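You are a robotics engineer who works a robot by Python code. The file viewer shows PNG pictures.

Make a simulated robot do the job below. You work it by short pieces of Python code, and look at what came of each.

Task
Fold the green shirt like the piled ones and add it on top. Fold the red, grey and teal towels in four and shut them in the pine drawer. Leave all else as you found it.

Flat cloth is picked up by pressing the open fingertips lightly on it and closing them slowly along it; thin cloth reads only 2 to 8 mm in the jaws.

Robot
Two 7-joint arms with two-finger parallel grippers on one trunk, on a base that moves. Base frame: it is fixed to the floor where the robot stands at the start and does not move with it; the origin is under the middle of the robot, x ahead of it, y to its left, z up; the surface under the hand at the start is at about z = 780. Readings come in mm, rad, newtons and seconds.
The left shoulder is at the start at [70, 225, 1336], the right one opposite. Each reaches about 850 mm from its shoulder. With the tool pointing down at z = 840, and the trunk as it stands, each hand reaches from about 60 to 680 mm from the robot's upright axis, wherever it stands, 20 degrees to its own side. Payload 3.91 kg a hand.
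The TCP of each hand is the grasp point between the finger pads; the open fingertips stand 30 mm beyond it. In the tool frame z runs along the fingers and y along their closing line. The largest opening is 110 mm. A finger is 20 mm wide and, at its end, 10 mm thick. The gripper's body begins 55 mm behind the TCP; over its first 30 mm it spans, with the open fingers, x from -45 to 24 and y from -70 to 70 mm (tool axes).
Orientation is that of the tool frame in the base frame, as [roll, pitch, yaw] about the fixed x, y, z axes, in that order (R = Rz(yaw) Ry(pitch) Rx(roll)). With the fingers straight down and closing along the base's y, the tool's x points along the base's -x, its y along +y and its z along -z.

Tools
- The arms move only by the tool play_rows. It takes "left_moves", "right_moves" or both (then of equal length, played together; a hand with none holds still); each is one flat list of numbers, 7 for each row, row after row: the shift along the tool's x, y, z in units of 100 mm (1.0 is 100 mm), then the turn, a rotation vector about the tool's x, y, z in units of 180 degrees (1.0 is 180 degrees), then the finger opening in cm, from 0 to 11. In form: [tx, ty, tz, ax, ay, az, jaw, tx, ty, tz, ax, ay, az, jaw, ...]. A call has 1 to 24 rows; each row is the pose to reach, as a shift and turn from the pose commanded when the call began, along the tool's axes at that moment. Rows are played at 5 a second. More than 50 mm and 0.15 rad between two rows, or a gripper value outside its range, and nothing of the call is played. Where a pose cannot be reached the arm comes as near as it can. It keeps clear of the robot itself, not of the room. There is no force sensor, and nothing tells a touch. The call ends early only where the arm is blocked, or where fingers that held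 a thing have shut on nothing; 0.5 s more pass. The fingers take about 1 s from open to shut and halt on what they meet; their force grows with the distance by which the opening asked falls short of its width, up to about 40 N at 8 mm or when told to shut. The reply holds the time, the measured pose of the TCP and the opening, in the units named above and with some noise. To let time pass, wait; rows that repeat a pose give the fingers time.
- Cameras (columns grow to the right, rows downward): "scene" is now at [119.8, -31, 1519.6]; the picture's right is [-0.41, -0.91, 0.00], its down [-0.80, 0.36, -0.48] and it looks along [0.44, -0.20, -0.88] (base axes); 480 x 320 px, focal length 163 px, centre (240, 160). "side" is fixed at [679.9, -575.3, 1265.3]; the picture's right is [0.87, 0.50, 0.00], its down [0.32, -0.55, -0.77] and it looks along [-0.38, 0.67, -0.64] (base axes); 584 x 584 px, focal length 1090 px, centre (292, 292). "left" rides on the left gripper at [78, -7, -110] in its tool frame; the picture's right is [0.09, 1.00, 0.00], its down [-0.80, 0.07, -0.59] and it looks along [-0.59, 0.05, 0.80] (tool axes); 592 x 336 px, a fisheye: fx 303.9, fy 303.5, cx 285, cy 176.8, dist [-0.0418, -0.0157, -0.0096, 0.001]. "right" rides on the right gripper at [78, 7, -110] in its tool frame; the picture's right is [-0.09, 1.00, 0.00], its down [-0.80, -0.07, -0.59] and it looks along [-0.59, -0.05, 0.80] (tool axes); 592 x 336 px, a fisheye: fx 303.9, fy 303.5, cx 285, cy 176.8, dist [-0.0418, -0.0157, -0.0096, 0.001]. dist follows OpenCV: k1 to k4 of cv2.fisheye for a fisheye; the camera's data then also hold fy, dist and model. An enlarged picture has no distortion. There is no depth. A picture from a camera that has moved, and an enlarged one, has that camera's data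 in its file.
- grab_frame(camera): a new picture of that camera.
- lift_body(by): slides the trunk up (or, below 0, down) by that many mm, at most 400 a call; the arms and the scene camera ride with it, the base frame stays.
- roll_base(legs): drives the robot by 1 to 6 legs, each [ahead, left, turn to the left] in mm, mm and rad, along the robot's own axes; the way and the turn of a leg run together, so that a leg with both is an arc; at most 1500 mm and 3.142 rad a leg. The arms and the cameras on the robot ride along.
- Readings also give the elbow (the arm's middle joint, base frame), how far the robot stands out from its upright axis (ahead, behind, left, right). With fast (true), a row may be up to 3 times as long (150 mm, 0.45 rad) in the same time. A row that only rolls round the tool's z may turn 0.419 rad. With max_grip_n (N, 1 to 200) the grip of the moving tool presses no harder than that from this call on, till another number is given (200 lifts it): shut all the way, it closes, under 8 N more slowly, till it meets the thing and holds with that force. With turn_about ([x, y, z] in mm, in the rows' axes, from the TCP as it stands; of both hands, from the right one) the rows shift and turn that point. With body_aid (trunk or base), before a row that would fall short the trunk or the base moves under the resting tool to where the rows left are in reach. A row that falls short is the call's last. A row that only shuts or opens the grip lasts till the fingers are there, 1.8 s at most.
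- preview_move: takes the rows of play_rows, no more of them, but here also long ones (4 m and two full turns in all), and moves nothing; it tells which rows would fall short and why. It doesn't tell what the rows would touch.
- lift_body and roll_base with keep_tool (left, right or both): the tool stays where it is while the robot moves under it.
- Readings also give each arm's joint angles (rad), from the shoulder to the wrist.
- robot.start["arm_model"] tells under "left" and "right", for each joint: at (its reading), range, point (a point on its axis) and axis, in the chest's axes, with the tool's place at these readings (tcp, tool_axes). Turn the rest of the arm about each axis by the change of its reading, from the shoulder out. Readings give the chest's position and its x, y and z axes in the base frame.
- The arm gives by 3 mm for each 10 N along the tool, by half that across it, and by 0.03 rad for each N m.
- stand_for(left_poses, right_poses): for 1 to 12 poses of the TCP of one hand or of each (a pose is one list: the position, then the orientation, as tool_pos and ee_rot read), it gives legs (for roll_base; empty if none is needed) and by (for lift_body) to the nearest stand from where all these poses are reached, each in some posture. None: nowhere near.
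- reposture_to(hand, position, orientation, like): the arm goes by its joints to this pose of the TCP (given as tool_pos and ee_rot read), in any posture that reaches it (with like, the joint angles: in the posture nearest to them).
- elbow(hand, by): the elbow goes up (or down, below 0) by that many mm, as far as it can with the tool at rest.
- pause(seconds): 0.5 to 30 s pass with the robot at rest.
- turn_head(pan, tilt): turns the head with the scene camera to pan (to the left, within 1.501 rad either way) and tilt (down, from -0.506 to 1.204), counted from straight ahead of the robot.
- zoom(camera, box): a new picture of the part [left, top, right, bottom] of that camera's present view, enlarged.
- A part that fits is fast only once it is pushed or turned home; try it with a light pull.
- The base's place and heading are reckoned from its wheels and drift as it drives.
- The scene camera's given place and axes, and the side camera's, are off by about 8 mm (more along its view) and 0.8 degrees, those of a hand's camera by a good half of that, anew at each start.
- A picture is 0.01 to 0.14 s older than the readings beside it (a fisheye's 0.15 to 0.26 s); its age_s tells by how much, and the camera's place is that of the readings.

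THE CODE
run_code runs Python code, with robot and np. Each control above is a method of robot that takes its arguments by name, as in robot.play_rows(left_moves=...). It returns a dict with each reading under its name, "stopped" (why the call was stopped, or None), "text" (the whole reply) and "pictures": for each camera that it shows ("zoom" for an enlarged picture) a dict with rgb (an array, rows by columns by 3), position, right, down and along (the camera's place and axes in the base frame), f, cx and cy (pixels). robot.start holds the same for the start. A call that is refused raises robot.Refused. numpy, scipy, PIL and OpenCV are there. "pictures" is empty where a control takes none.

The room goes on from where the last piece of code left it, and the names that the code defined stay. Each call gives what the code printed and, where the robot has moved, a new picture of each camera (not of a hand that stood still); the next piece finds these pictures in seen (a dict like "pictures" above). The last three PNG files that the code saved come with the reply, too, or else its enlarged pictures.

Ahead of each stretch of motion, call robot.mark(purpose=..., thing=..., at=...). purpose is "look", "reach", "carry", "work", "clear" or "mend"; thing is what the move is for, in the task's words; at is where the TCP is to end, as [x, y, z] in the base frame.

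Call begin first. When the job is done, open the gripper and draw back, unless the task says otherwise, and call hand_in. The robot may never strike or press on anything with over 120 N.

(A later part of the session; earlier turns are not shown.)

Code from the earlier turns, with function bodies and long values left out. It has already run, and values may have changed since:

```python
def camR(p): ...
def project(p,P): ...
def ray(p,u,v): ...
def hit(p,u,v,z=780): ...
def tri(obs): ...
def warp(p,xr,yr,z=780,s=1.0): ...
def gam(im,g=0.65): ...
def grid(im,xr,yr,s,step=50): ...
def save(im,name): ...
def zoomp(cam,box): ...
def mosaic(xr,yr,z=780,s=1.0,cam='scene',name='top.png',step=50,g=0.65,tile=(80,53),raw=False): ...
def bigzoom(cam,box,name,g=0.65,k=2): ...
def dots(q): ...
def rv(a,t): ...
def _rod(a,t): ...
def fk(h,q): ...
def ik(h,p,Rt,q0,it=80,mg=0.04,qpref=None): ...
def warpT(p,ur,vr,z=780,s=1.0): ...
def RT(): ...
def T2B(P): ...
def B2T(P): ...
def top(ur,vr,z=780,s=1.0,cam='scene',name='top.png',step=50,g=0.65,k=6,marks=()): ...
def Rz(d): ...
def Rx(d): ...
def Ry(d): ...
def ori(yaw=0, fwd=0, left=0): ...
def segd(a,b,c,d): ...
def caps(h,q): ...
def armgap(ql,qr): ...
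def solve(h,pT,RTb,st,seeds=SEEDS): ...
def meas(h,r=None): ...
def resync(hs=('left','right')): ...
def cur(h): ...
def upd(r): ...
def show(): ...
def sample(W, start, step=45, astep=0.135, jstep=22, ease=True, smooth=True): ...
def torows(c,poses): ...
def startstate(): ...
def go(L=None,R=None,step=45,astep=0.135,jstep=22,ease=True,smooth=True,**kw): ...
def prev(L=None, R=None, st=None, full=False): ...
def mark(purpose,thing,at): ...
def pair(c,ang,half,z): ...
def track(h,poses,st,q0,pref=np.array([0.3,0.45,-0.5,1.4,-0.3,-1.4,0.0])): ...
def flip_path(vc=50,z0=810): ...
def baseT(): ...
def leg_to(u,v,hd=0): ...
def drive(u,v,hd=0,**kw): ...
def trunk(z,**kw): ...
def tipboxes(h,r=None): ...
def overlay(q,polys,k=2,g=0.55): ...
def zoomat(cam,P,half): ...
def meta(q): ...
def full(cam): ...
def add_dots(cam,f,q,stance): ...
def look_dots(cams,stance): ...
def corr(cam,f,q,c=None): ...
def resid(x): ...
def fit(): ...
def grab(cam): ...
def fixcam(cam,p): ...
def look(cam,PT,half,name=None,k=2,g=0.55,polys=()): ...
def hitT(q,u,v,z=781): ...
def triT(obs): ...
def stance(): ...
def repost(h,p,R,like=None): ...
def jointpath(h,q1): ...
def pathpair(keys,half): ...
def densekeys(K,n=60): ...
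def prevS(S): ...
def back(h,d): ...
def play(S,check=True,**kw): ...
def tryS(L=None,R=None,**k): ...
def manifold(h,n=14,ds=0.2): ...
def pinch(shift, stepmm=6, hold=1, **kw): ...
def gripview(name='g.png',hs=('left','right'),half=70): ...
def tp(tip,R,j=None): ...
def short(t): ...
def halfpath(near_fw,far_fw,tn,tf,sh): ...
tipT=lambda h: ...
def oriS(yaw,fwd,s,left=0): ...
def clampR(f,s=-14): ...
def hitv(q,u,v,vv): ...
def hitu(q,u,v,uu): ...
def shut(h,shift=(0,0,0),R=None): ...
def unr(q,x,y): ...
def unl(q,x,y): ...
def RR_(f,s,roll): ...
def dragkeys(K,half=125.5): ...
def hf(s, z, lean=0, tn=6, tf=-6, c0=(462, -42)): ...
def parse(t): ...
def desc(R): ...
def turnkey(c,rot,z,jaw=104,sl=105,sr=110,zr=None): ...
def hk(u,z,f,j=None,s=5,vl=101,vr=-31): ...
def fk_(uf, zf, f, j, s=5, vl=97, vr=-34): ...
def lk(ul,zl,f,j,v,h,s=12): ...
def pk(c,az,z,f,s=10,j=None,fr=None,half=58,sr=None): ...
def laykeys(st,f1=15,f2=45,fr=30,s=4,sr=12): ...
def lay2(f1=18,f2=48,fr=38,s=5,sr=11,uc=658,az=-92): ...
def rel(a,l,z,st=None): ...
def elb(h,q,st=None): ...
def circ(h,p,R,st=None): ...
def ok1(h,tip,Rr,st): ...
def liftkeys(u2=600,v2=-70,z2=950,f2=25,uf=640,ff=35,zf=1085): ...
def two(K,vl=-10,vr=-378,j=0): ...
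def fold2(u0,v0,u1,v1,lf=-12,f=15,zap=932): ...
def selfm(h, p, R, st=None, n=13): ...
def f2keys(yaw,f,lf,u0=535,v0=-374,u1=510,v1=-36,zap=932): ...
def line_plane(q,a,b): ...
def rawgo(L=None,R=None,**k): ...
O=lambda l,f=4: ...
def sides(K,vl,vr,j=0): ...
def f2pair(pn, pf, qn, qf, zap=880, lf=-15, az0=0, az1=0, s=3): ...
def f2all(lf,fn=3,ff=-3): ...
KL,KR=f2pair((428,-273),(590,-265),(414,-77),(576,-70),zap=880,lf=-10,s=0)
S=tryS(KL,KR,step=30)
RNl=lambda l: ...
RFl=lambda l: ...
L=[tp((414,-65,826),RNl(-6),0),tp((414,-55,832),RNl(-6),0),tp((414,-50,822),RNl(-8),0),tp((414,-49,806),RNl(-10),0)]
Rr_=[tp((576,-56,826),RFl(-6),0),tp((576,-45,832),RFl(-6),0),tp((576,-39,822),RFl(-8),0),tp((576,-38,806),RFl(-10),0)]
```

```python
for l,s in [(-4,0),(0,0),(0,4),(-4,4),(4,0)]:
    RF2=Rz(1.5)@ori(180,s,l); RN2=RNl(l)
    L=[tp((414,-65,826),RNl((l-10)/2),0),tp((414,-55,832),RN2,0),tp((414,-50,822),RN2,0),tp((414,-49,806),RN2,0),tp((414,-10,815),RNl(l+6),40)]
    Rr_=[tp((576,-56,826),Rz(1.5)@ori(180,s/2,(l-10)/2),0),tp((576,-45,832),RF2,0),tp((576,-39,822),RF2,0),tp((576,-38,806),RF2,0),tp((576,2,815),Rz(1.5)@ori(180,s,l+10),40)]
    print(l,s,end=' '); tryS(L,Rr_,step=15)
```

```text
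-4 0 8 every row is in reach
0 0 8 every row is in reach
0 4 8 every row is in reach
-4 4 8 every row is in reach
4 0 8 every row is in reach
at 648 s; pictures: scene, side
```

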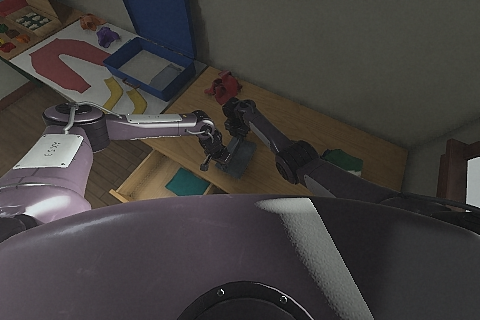

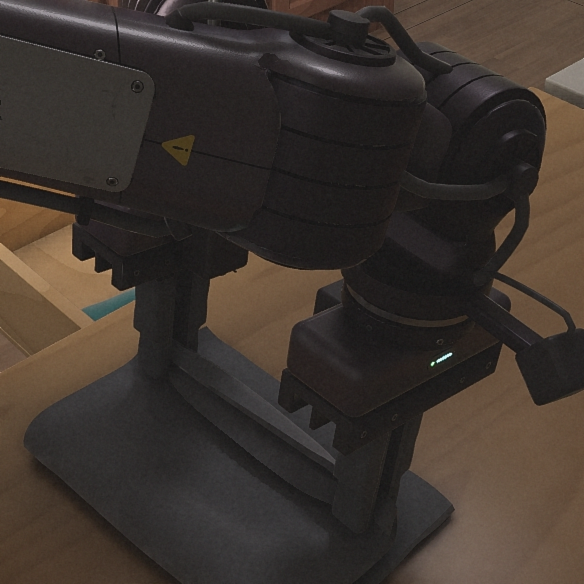

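```python
l=-4; RF2=RFl(l); RN2=RNl(l)
mark('work','grey towel',(414,-47,836))
L=[tp((414,-65,826),RNl(-7),0),tp((414,-55,832),RN2,0),tp((414,-50,822),RN2,0),tp((414,-49,806),RN2,0)]
Rr_=[tp((576,-56,826),RFl(-7),0),tp((576,-45,832),RF2,0),tp((576,-39,822),RF2,0),tp((576,-38,806),RF2,0)]
r=go(L,Rr_,step=12)
_=top((350,700),(-250,50),z=786,s=2.0,cam='scene',name='a.png',step=25)
show()
```

```text
left T [414.2 -44.8 837. ] d [0.2 2.1 1.1] jaw 9.8 q [1.19, 0.466, -1.887, 1.518, -1.021, -0.26, 2.053]
right T [576.1 -32.7 837.3] d [0.2 3.2 1.4] jaw 8.2 q [0.719, -0.23, -0.457, 0.581, -0.482, -1.354, -1.649]
t 649.8 base [ 116. -341.] 32.2 chest z 1346.5 out [650.0, 260.0, 420.0, 290.0]
at 650 s; pictures: scene, right, left, side, a.png
```

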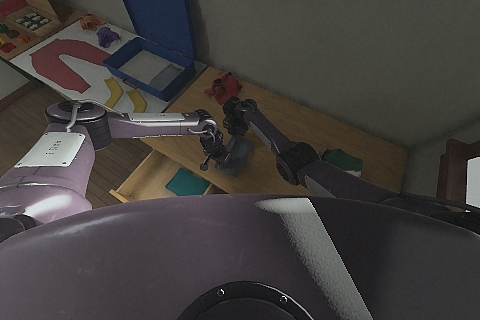

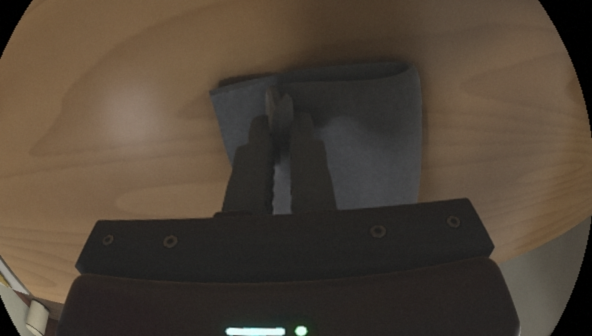

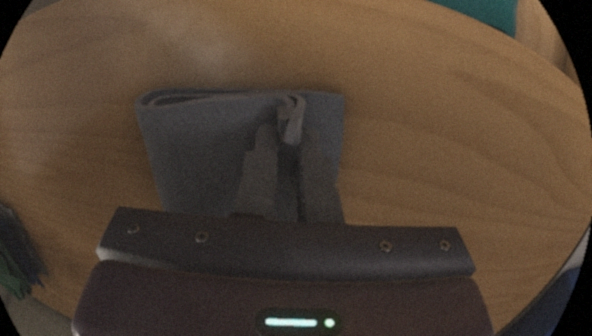

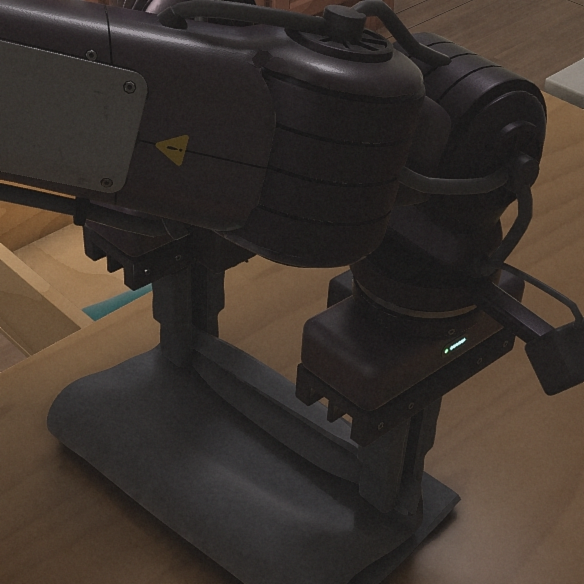

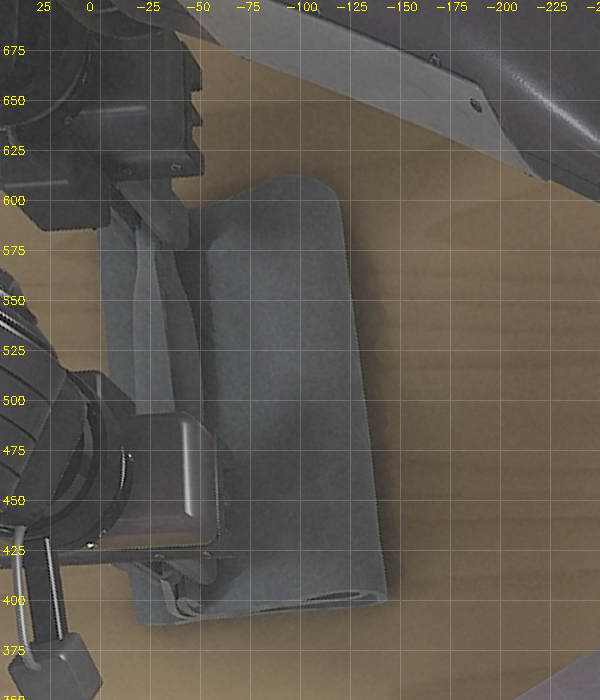

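```python
print(robot.start['arm_model']['left'] if False else [ (j['range']) for j in robot.start['arm_model']['left']['joints']] if 'joints' in robot.start['arm_model']['left'] else robot.start['arm_model']['left'].keys())
for yaw in(-84.5,95.5):
    L=[tp((414,-49,806),RNl(-4),36),tp((414,-10,812),RNl(2),40),tp((405,-20,850),ori(yaw*0.2,0,0),50),tp((395,-60,860),ori(yaw*0.6,5,0),60),tp((415,-80,840),ori(yaw,10,0),60),tp((415,-80,787),ori(yaw,10,0),60),tp((430,-80,952),ori(yaw,0,0),60)]
    print(yaw,end=' '); tryS(L,None,step=30)
```

```text
dict_keys(['at', 'range', 'point', 'axis', 'slides', 'tcp', 'tool_axes'])
-84.5 23 every row is in reach
95.5 24 left hand would fall short: row 12, 13, 14, 15, 21 (row 12: joint 5, 7 at its end (1 is at the shoulder); short by 3.0 mm and 0.052 rad; another posture of the arm reaches the last pose; with body_aid the robot looks for a place from which the rows are in reach)
at 650 s; pictures: scene, side
```

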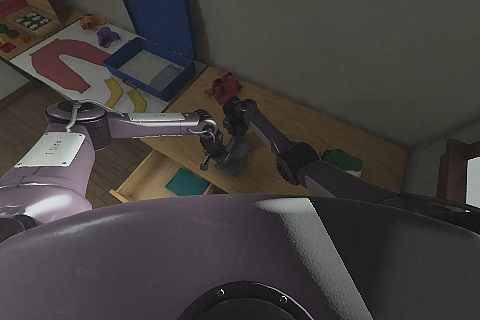

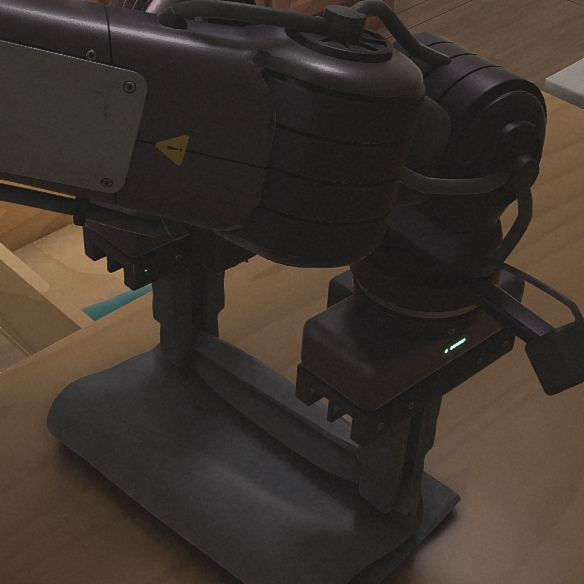

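```python
mark('clear','grey towel',(405,-60,890))
L=[tp((414,-46,806),RNl(-4),22),tp((414,-40,806),RNl(-4),36),tp((414,-8,812),RNl(2),40),tp((408,-10,850),ori(-15,0,0),46),tp((395,-50,865),ori(-50,5,0),55),tp((400,-78,860),ori(-84.5,10,0),60)]
Rr_=[tp((576,-35,806),RFl(-4),22),tp((576,-29,806),RFl(-4),36),tp((576,4,812),RFl(6),40),tp((582,-5,852),RFl(6),40),tp((610,-130,890),ori(170,3,4),40),tp((590,-300,900),ori(140,10,0),40)]
S=tryS(L,Rr_,step=40,jstep=12)
r=play(S); show()
_=top((350,700),(-250,50),z=790,s=2.0,cam='scene',name='a.png',step=25)
_=top((350,700),(-250,50),z=790,s=2.0,cam='side',name='b.png',step=25)
```

```text
17 every row is in reach
left T [394.5 -78.6 889.5] d [-0.3 -0.6 -0. ] jaw 59.7 q [1.459, 0.461, -2.154, 1.888, -0.859, -0.412, 0.864]
right T [ 585.  -300.2  929.3] d [ 0.2 -0.2 -0.2] jaw 40.2 q [-0.129, -0.005, 0.056, 1.963, -0.654, -1.702, -1.3]
t 654.4 base [ 116. -341.] 32.2 chest z 1347.0 out [480.0, 260.0, 420.0, 300.0]
at 654 s; pictures: scene, right, left, side, a.png, b.png
```

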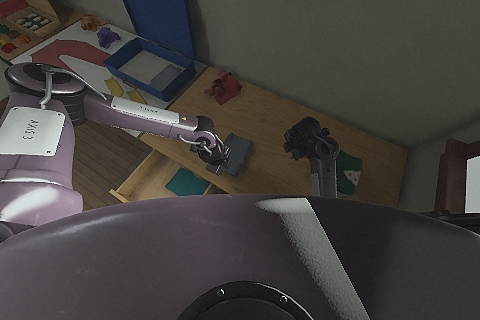

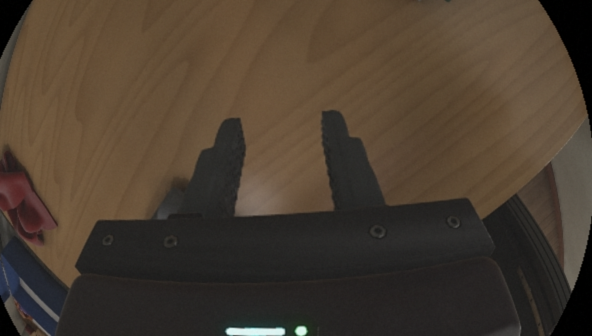

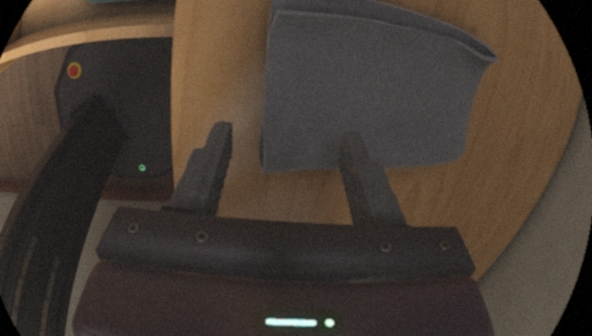

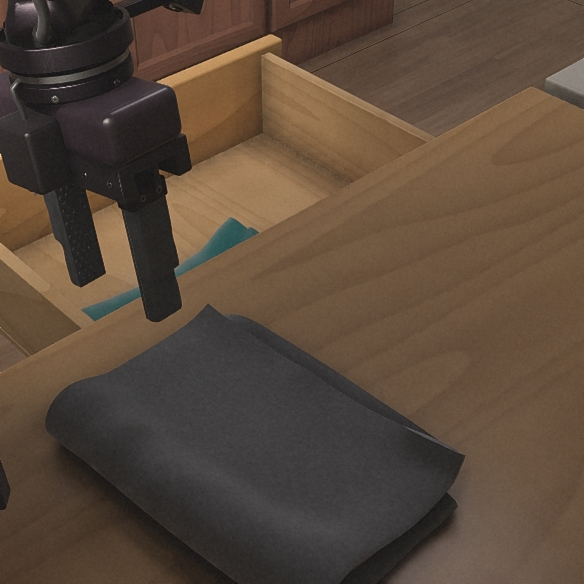

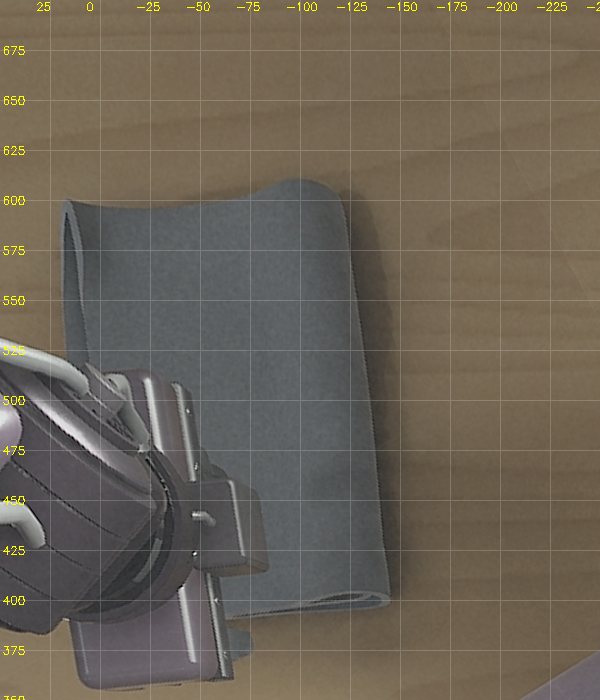

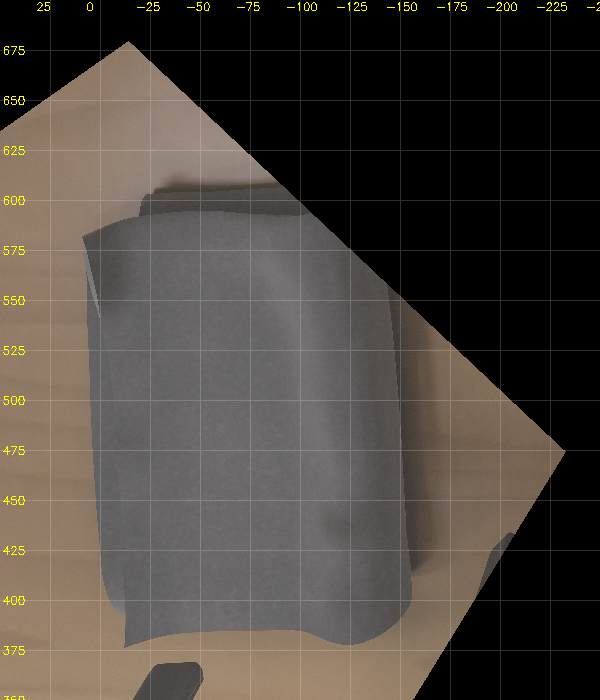

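```python
_=top((340,640),(-200,60),z=790,s=2.5,cam='left',name='a.png',step=20,k=3)
q=look('left',(400,-75,790),110,'b.png',k=1)
```

```text
at 654 s; pictures: a.png, b.png
```

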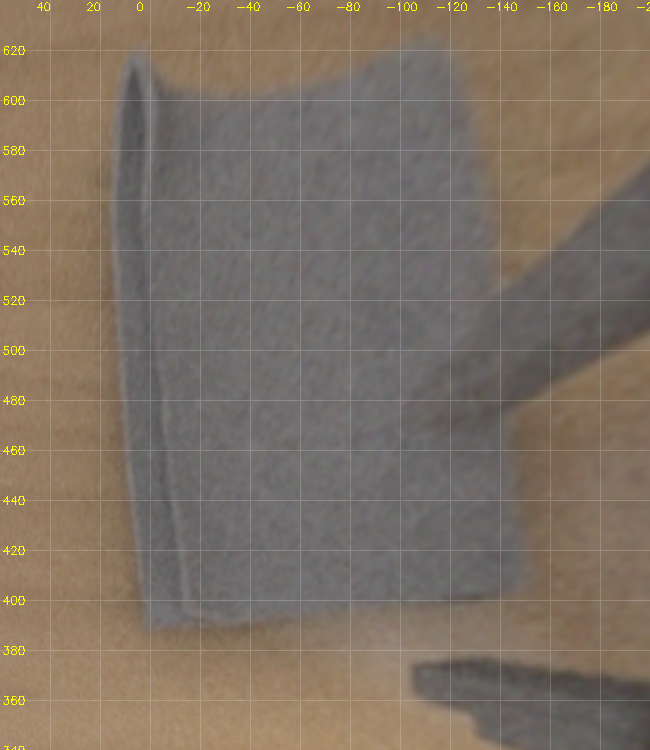

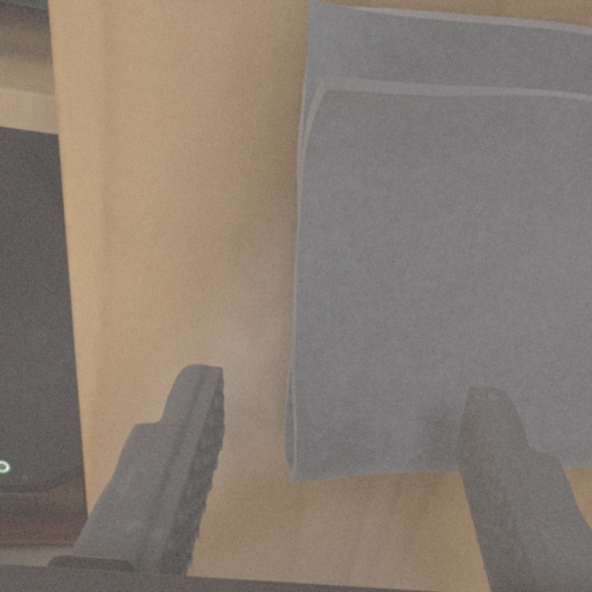

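```python
import linecache
ks=[k for k in linecache.cache if k.startswith('code')]
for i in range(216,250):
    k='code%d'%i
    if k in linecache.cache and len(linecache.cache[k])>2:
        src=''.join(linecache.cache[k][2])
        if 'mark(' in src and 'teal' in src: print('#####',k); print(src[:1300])
print(ks[-80:])
```

```text
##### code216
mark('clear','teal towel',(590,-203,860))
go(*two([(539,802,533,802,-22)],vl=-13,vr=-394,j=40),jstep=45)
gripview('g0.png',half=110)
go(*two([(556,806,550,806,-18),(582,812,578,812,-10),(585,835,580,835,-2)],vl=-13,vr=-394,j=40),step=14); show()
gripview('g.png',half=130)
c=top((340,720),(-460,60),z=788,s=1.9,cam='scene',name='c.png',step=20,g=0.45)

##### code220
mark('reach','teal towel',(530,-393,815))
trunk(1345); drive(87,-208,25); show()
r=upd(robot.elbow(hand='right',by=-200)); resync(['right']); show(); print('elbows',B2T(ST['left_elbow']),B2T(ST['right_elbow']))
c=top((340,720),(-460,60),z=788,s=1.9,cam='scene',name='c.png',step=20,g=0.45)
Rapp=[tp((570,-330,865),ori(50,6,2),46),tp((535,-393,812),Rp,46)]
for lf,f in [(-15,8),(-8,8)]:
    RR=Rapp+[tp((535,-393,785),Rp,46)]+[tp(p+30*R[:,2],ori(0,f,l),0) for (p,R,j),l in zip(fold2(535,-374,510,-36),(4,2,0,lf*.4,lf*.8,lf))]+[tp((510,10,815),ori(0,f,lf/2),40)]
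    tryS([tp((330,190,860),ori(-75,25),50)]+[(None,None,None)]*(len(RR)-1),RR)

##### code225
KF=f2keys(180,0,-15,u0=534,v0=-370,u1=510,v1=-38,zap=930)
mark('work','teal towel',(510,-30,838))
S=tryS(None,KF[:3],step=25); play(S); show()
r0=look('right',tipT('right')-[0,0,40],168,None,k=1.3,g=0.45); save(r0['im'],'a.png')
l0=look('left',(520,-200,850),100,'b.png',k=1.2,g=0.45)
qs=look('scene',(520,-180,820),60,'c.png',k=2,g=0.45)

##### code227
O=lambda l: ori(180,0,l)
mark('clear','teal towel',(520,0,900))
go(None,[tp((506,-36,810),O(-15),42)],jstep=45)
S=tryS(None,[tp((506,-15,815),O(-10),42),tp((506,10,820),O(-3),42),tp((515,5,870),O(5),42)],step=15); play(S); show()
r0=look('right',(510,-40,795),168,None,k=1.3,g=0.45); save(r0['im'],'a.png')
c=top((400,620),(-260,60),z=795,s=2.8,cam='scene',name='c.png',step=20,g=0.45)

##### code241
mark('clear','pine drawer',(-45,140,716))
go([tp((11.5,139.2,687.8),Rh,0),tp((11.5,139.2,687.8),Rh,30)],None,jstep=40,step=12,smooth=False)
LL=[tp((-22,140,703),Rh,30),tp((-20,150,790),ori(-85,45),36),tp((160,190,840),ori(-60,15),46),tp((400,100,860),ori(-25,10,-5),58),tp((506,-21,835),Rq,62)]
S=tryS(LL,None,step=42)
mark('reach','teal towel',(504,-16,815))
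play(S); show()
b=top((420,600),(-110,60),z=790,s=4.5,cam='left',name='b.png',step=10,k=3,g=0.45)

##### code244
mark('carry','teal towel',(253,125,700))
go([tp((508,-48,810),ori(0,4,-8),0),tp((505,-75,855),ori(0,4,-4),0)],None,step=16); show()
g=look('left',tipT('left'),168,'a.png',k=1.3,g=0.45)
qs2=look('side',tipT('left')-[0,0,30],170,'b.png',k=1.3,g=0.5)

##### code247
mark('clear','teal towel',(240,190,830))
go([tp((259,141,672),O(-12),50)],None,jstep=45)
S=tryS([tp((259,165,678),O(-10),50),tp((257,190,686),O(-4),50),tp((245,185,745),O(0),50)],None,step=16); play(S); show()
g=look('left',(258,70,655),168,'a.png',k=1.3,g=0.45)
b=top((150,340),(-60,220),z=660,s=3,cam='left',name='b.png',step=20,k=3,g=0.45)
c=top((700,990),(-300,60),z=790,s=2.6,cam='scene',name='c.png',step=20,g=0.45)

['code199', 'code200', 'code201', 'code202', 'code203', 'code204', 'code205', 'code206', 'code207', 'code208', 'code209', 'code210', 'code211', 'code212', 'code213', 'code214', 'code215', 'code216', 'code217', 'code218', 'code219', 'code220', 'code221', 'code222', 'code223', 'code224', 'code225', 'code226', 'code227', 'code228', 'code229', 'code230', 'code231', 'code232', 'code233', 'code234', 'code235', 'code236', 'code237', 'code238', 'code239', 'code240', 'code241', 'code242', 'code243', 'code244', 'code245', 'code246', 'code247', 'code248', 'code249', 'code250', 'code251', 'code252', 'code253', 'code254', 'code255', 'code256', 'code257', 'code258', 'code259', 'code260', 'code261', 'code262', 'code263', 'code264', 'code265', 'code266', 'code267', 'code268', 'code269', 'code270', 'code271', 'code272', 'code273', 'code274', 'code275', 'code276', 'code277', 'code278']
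at 654 s; pictures: none, as the robot has not moved
```

```python
Rg=Rz(4.5)@ori(-90,10)
mark('reach','grey towel',(414,-70,816))
go([tp((419,-70,812),Rg,60),tp((419,-70,787),Rg,60)],None,step=20); show()
g0=look('left',tipT('left'),110,None,k=1,g=0.45)
yv=Rg[:,1]*np.sign(Rg[0,1]); print(yv)
pinch({'left':23*np.array([yv[0],yv[1],0])/np.hypot(yv[0],yv[1])+[0,0,1.5]},stepmm=7); show()
g=look('left',tipT('left'),110,None,k=1,g=0.45)
save(np.hstack([g0['im'],g['im']]),'a.png')
qs2=look('side',tipT('left'),130,'b.png',k=1.3,g=0.5)
```

```text
left T [413.7 -71.6 817.6] d [-0.1 -1.2  1.1] jaw 59.7 q [1.302, 0.365, -2.192, 1.621, -0.723, -0.407, 0.703]
right T [ 584.6 -300.3  929.4] d [-0.1 -0.3 -0.1] jaw 40.2 q [-0.129, -0.003, 0.052, 1.962, -0.654, -1.698, -1.299]
t 655.8 base [ 116. -341.] 32.2 chest z 1348.3 out [470.0, 260.0, 390.0, 300.0]
[0.98 0.08 0.17]
left T [436.5 -71.4 822. ] d [-0.2 -2.8  4. ] jaw 14.0 q [1.302, 0.328, -2.161, 1.553, -0.749, -0.361, 0.698]
right T [ 584.8 -300.8  929.4] d [-0.  -0.8 -0.1] jaw 40.2 q [-0.127, -0.003, 0.052, 1.958, -0.653, -1.698, -1.299]
t 658.8 base [ 116. -341.] 32.2 chest z 1348.2 out [470.0, 260.0, 380.0, 300.0]
at 659 s; pictures: scene, left, side, a.png, b.png
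```

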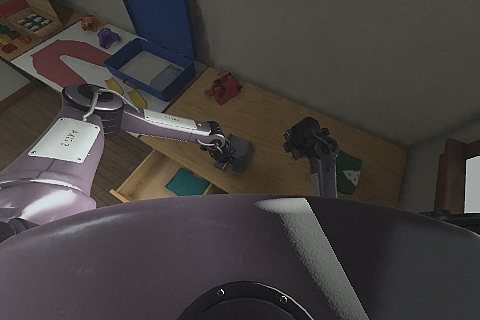

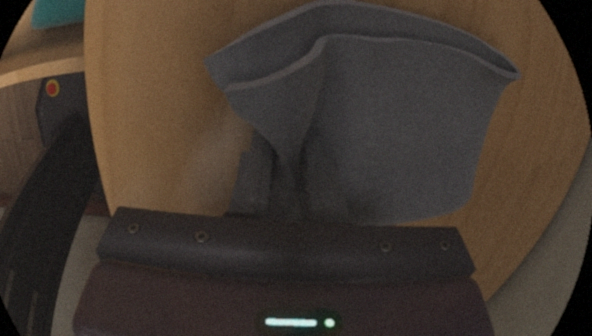

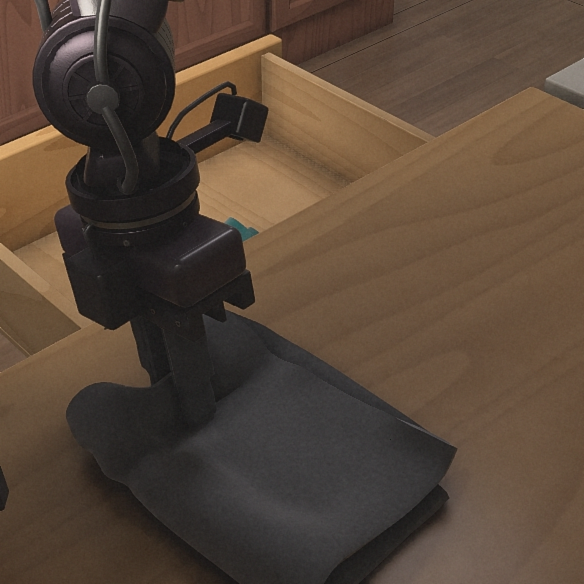

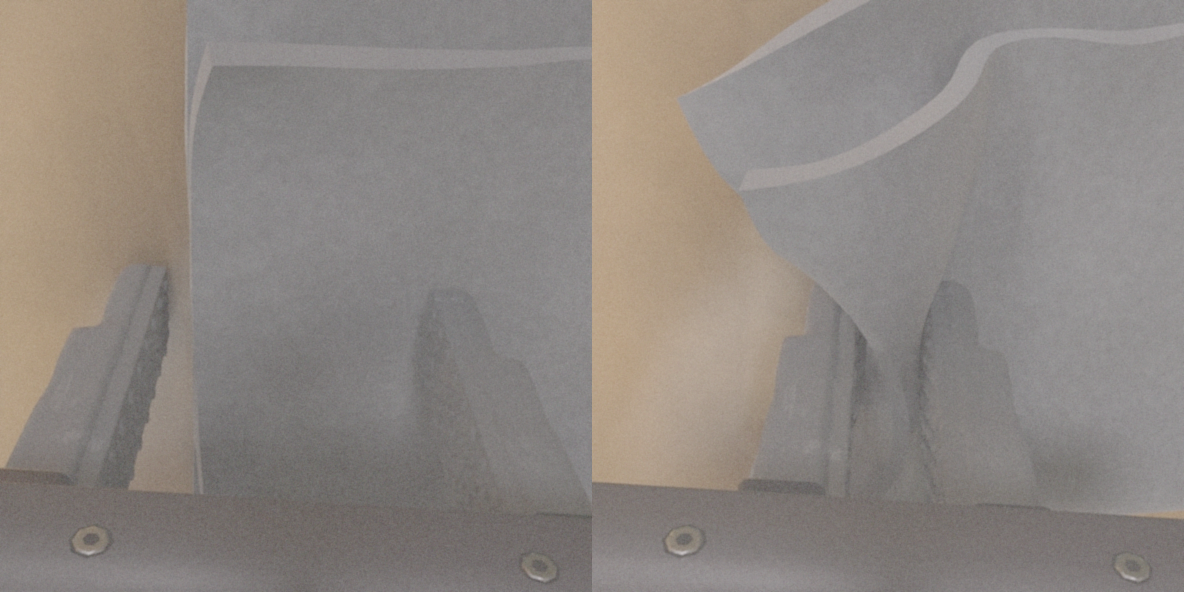

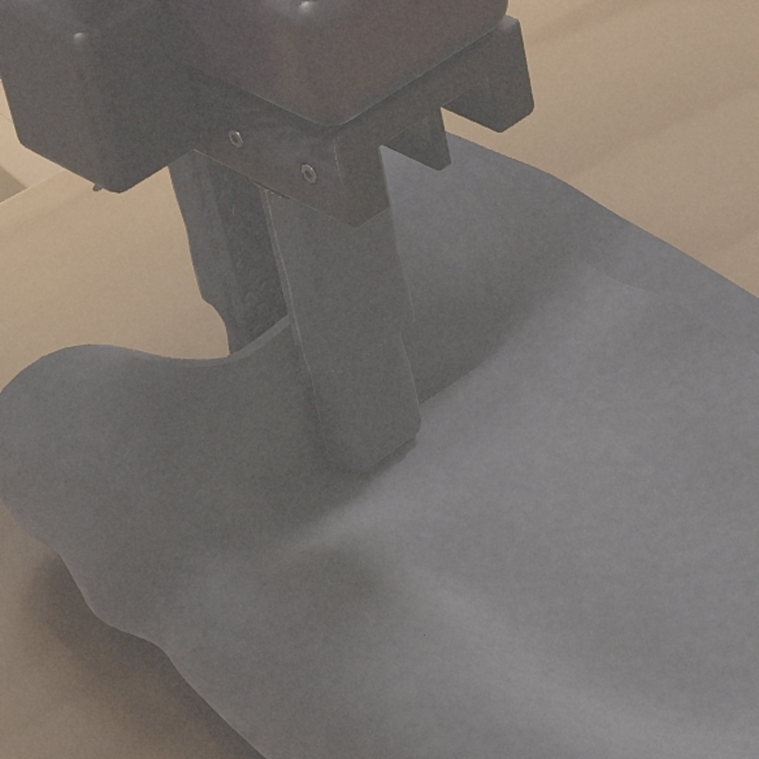

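```python
q=look('scene',(860,210,800),32,'a.png',k=2,g=0.5)
c=top((680,1000),(40,400),z=795,s=2.5,cam='scene',name='c.png',step=20,g=0.45)
c=top((0,340),(-80,360),z=655,s=2,cam='scene',name='d.png',step=20,g=0.45)
```

```text
at 659 s; pictures: a.png, c.png, d.png
```

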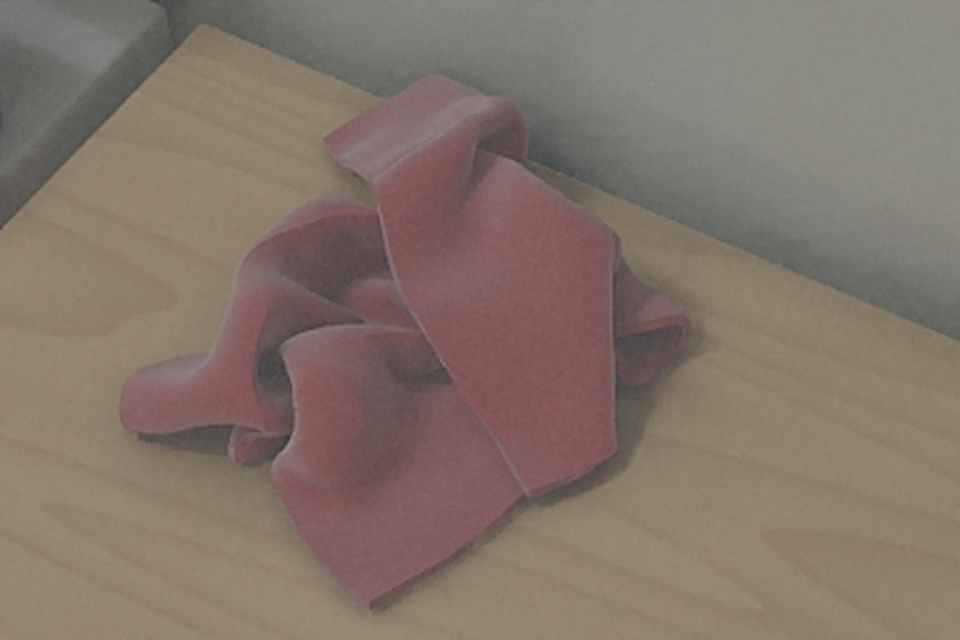

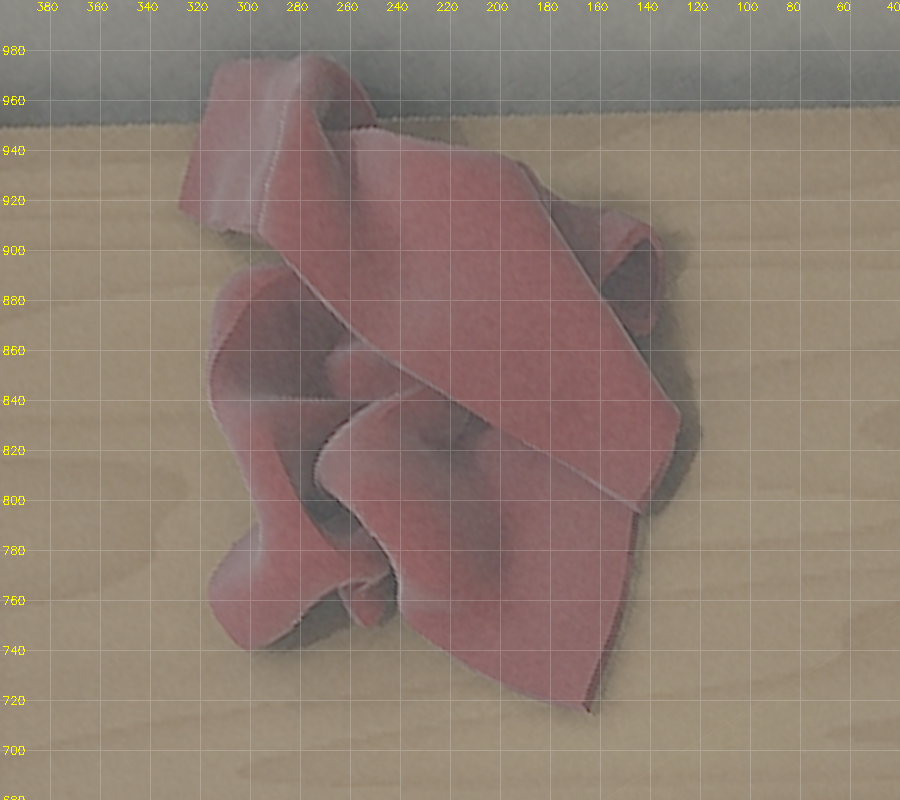

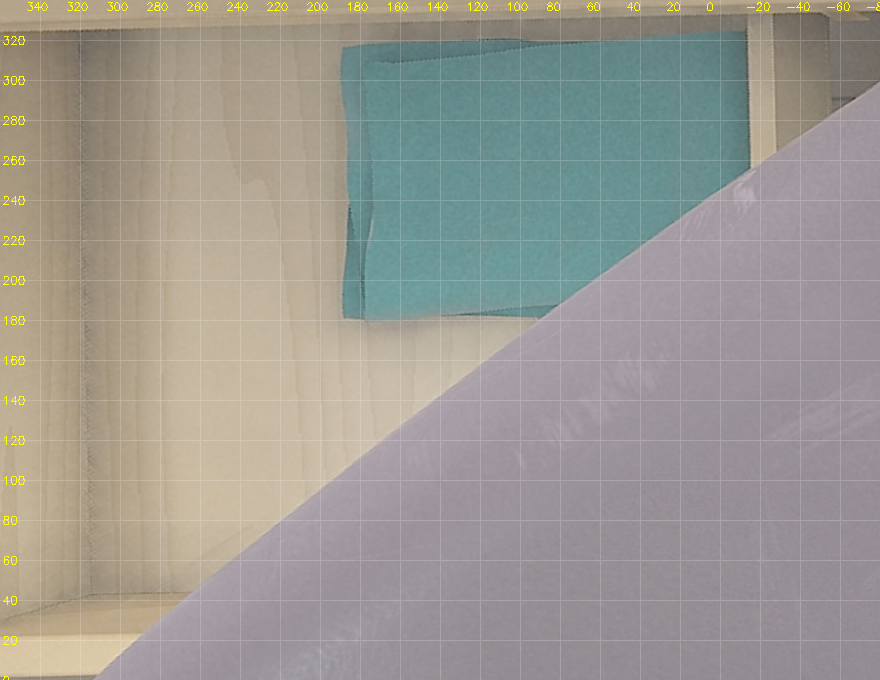

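```python
for lf in (0,4,8):
    O=lambda f,l=lf,y=-90: ori(y,f,l)
    A1=[tp((446,-69,812),O(8,0,-86),0),tp((470,-66,858),O(4,0,-86),0),tp((492,-55,925),O(0,0,-87),0),tp((470,20,955),O(0,lf/2),0),tp((370,180,955),O(0),0),tp((280,250,945),O(0),0),tp((268,252,870),O(0),0),tp((275,252,818),O(0),0)]
    A2=[tp((264,252,800),O(0),0),tp((225,252,762),O(4),0),tp((172,252,712),O(9),0),tp((133,252,674),O(12),0)]
    A3=[tp((126,252,672),O(12),50),tp((102,252,678),O(10),50),tp((90,250,690),O(2),46),tp((92,248,770),O(0),46)]
    print(lf,end=' '); tryS(A1+A2[:2],None,step=45); print('  ',short(prev(A1+A2+A3,None)))
    print('  ',short(prev(A1[4:]+A2+A3,None,st=(280,-200,25,1347))))
```

```text
0 18 every row is in reach
   OK
   OK
4 18 every row is in reach
   OK
   OK
8 18 every row is in reach
   OK
   OK
at 659 s; pictures: scene, side
```

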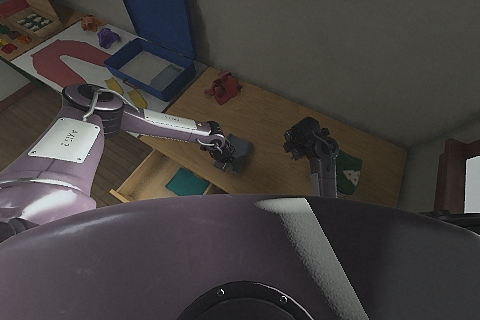

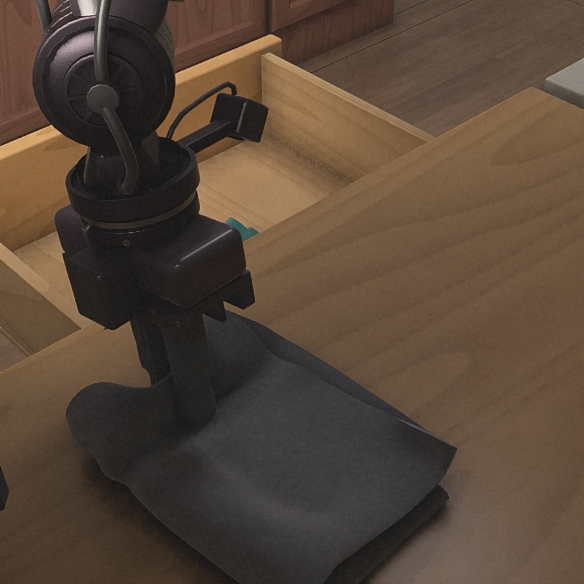

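```python
O=lambda f,l=0,y=-90: ori(y,f,l)
A1=[tp((446,-69,812),O(8,0,-86),0),tp((470,-66,858),O(4,0,-86),0),tp((492,-55,925),O(0,0,-87),0),tp((470,20,955),O(0,0),0),tp((370,180,955),O(0),0),tp((278,248,945),O(0),0),tp((266,252,870),O(0),0)]
mark('carry','grey towel',(127,252,703))
S=tryS(A1,None,step=28); play(S); show()
g=look('left',tipT('left')-[0,0,60],168,'a.png',k=1.3,g=0.45)
qs2=look('side',tipT('left')-[0,0,60],200,'b.png',k=1.3,g=0.5)
q=look('scene',tipT('left')-[0,0,90],50,'c.png',k=2,g=0.45)
```

```text
24 every row is in reach
left T [266.4 251.9 901.3] d [ 0.4 -0.1  1.3] jaw 13.7 q [1.541, 1.114, -2.157, 1.499, -0.953, 0.021, -0.161]
right T [ 584.8 -299.7  929.1] d [-0.   0.3 -0.4] jaw 40.2 q [-0.127, -0.007, 0.059, 1.962, -0.663, -1.7, -1.297]
t 664.8 base [ 116. -341.] 32.2 chest z 1347.3 out [510.0, 260.0, 560.0, 300.0]
at 666 s; pictures: scene, left, side, a.png, b.png, c.png
```

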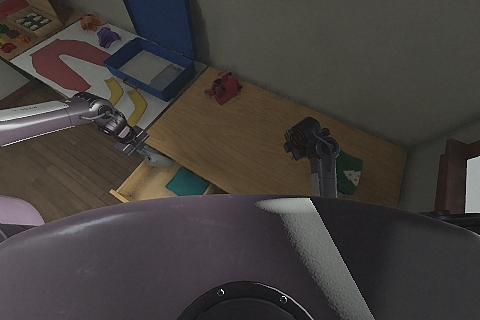

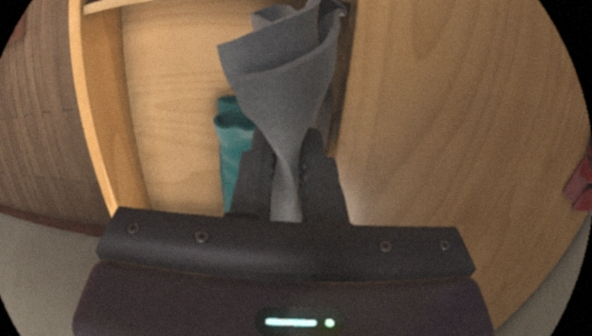

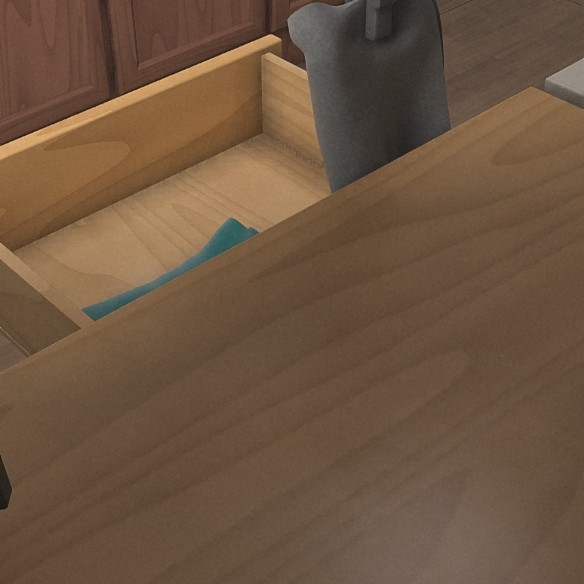

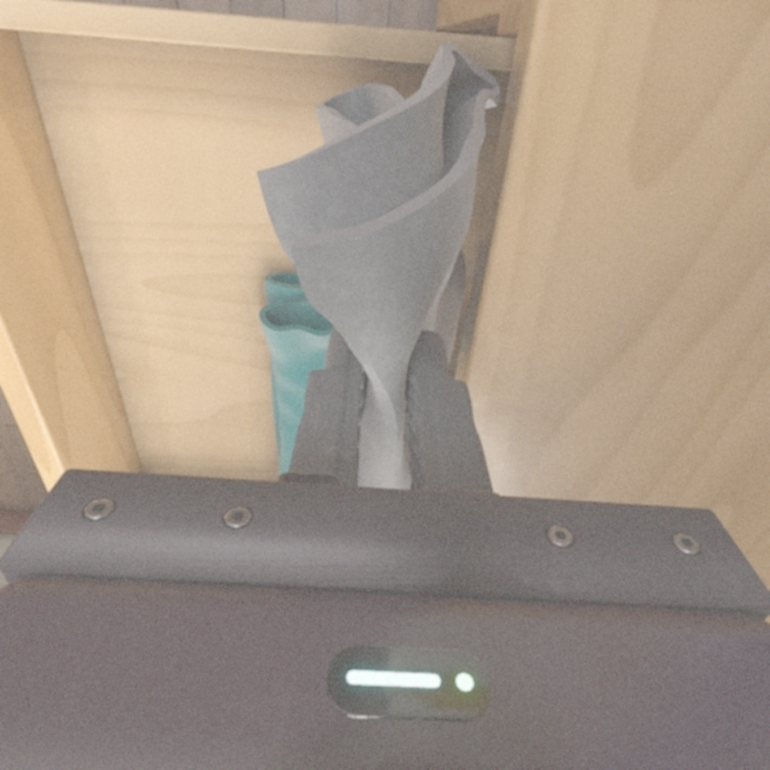

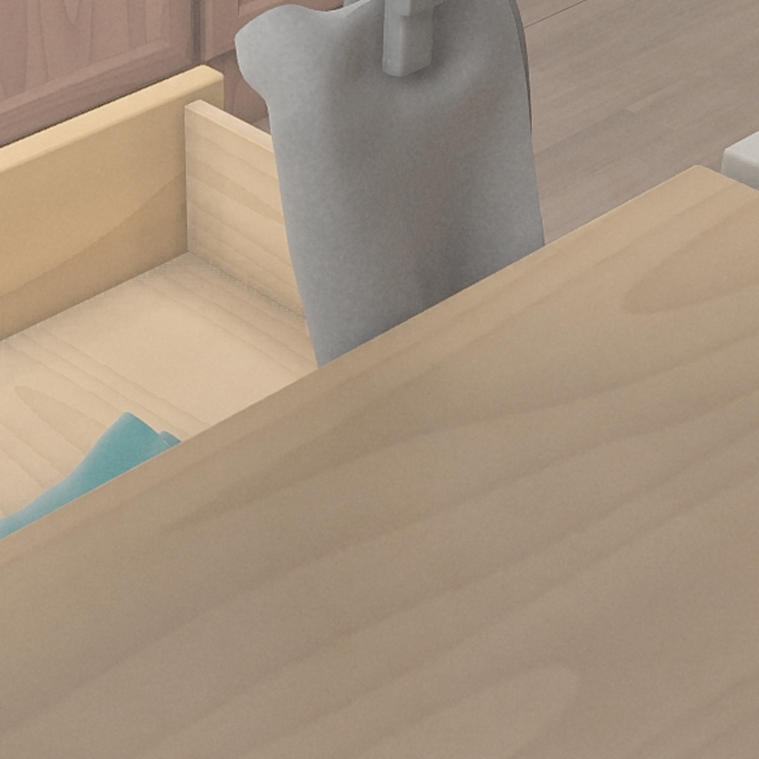

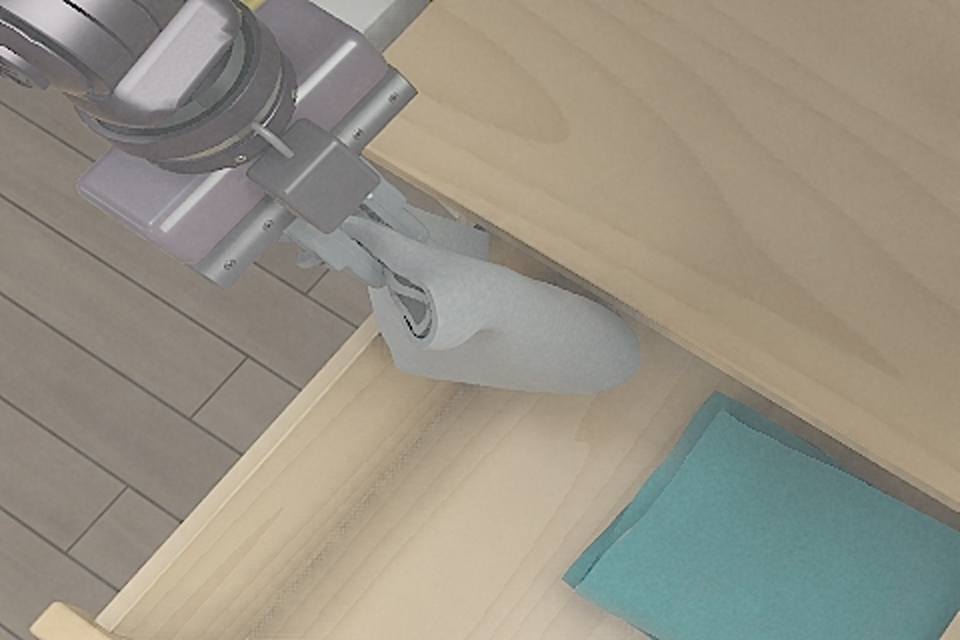

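```python
g=look('left',(280,315,735),55,'a.png',k=1.3,g=0.45)
q=look('scene',(285,310,730),18,'c.png',k=2,g=0.45)
```

```text
at 666 s; pictures: a.png, c.png
```

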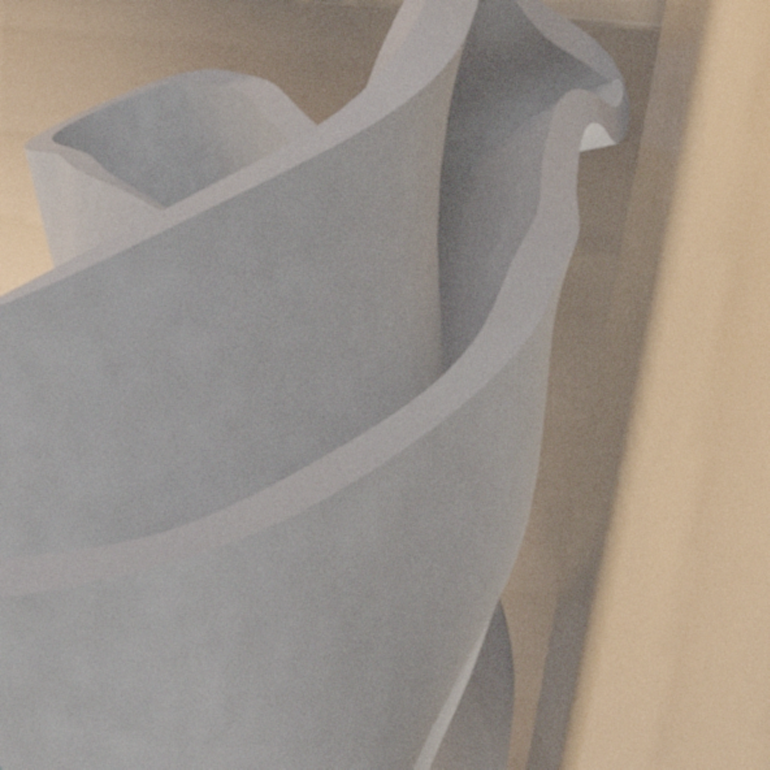

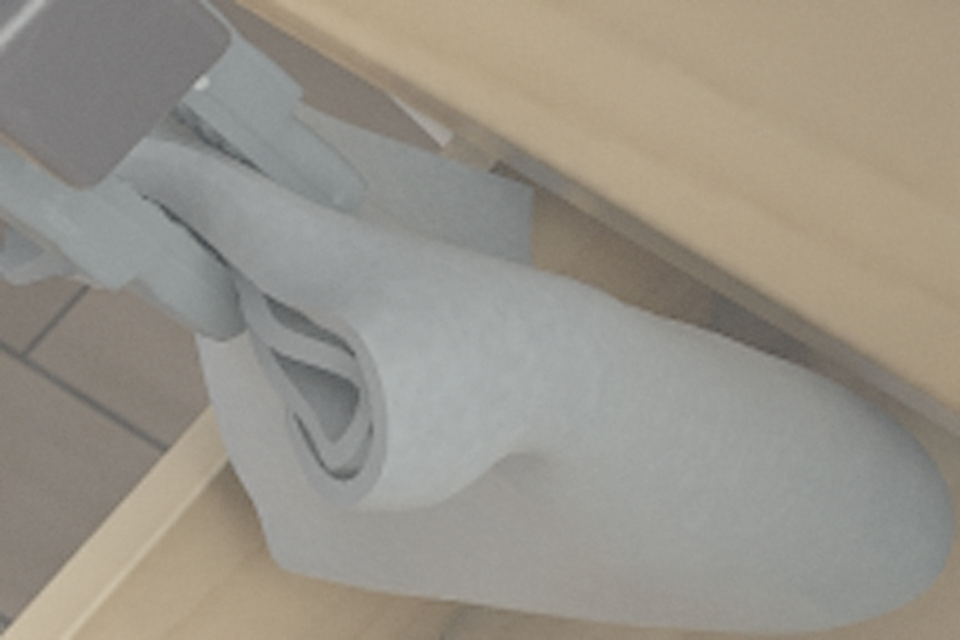

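```python
A2=[tp((275,249,822),O(0),0),tp((264,249,800),O(0),0),tp((225,249,762),O(4),0),tp((172,250,712),O(9),0),tp((133,251,674),O(12),0)]
S=tryS(A2,None,step=20); play(S); show()
g=look('left',tipT('left')+[50,0,0],168,'a.png',k=1.3,g=0.45)
c=top((0,340),(100,360),z=660,s=2.4,cam='scene',name='d.png',step=20,g=0.45)
```

```text
15 every row is in reach
left T [126.1 251.  704.9] d [-0.6  0.   1.6] jaw 13.7 q [0.84, 1.072, -2.162, 1.105, -0.091, 0.18, -0.286]
right T [ 584.8 -299.7  929. ] d [-0.   0.3 -0.5] jaw 40.2 q [-0.126, -0.007, 0.061, 1.958, -0.663, -1.7, -1.297]
t 669.2 base [ 116. -341.] 32.2 chest z 1347.3 out [480.0, 260.0, 610.0, 300.0]
at 669 s; pictures: scene, left, side, a.png, d.png
```

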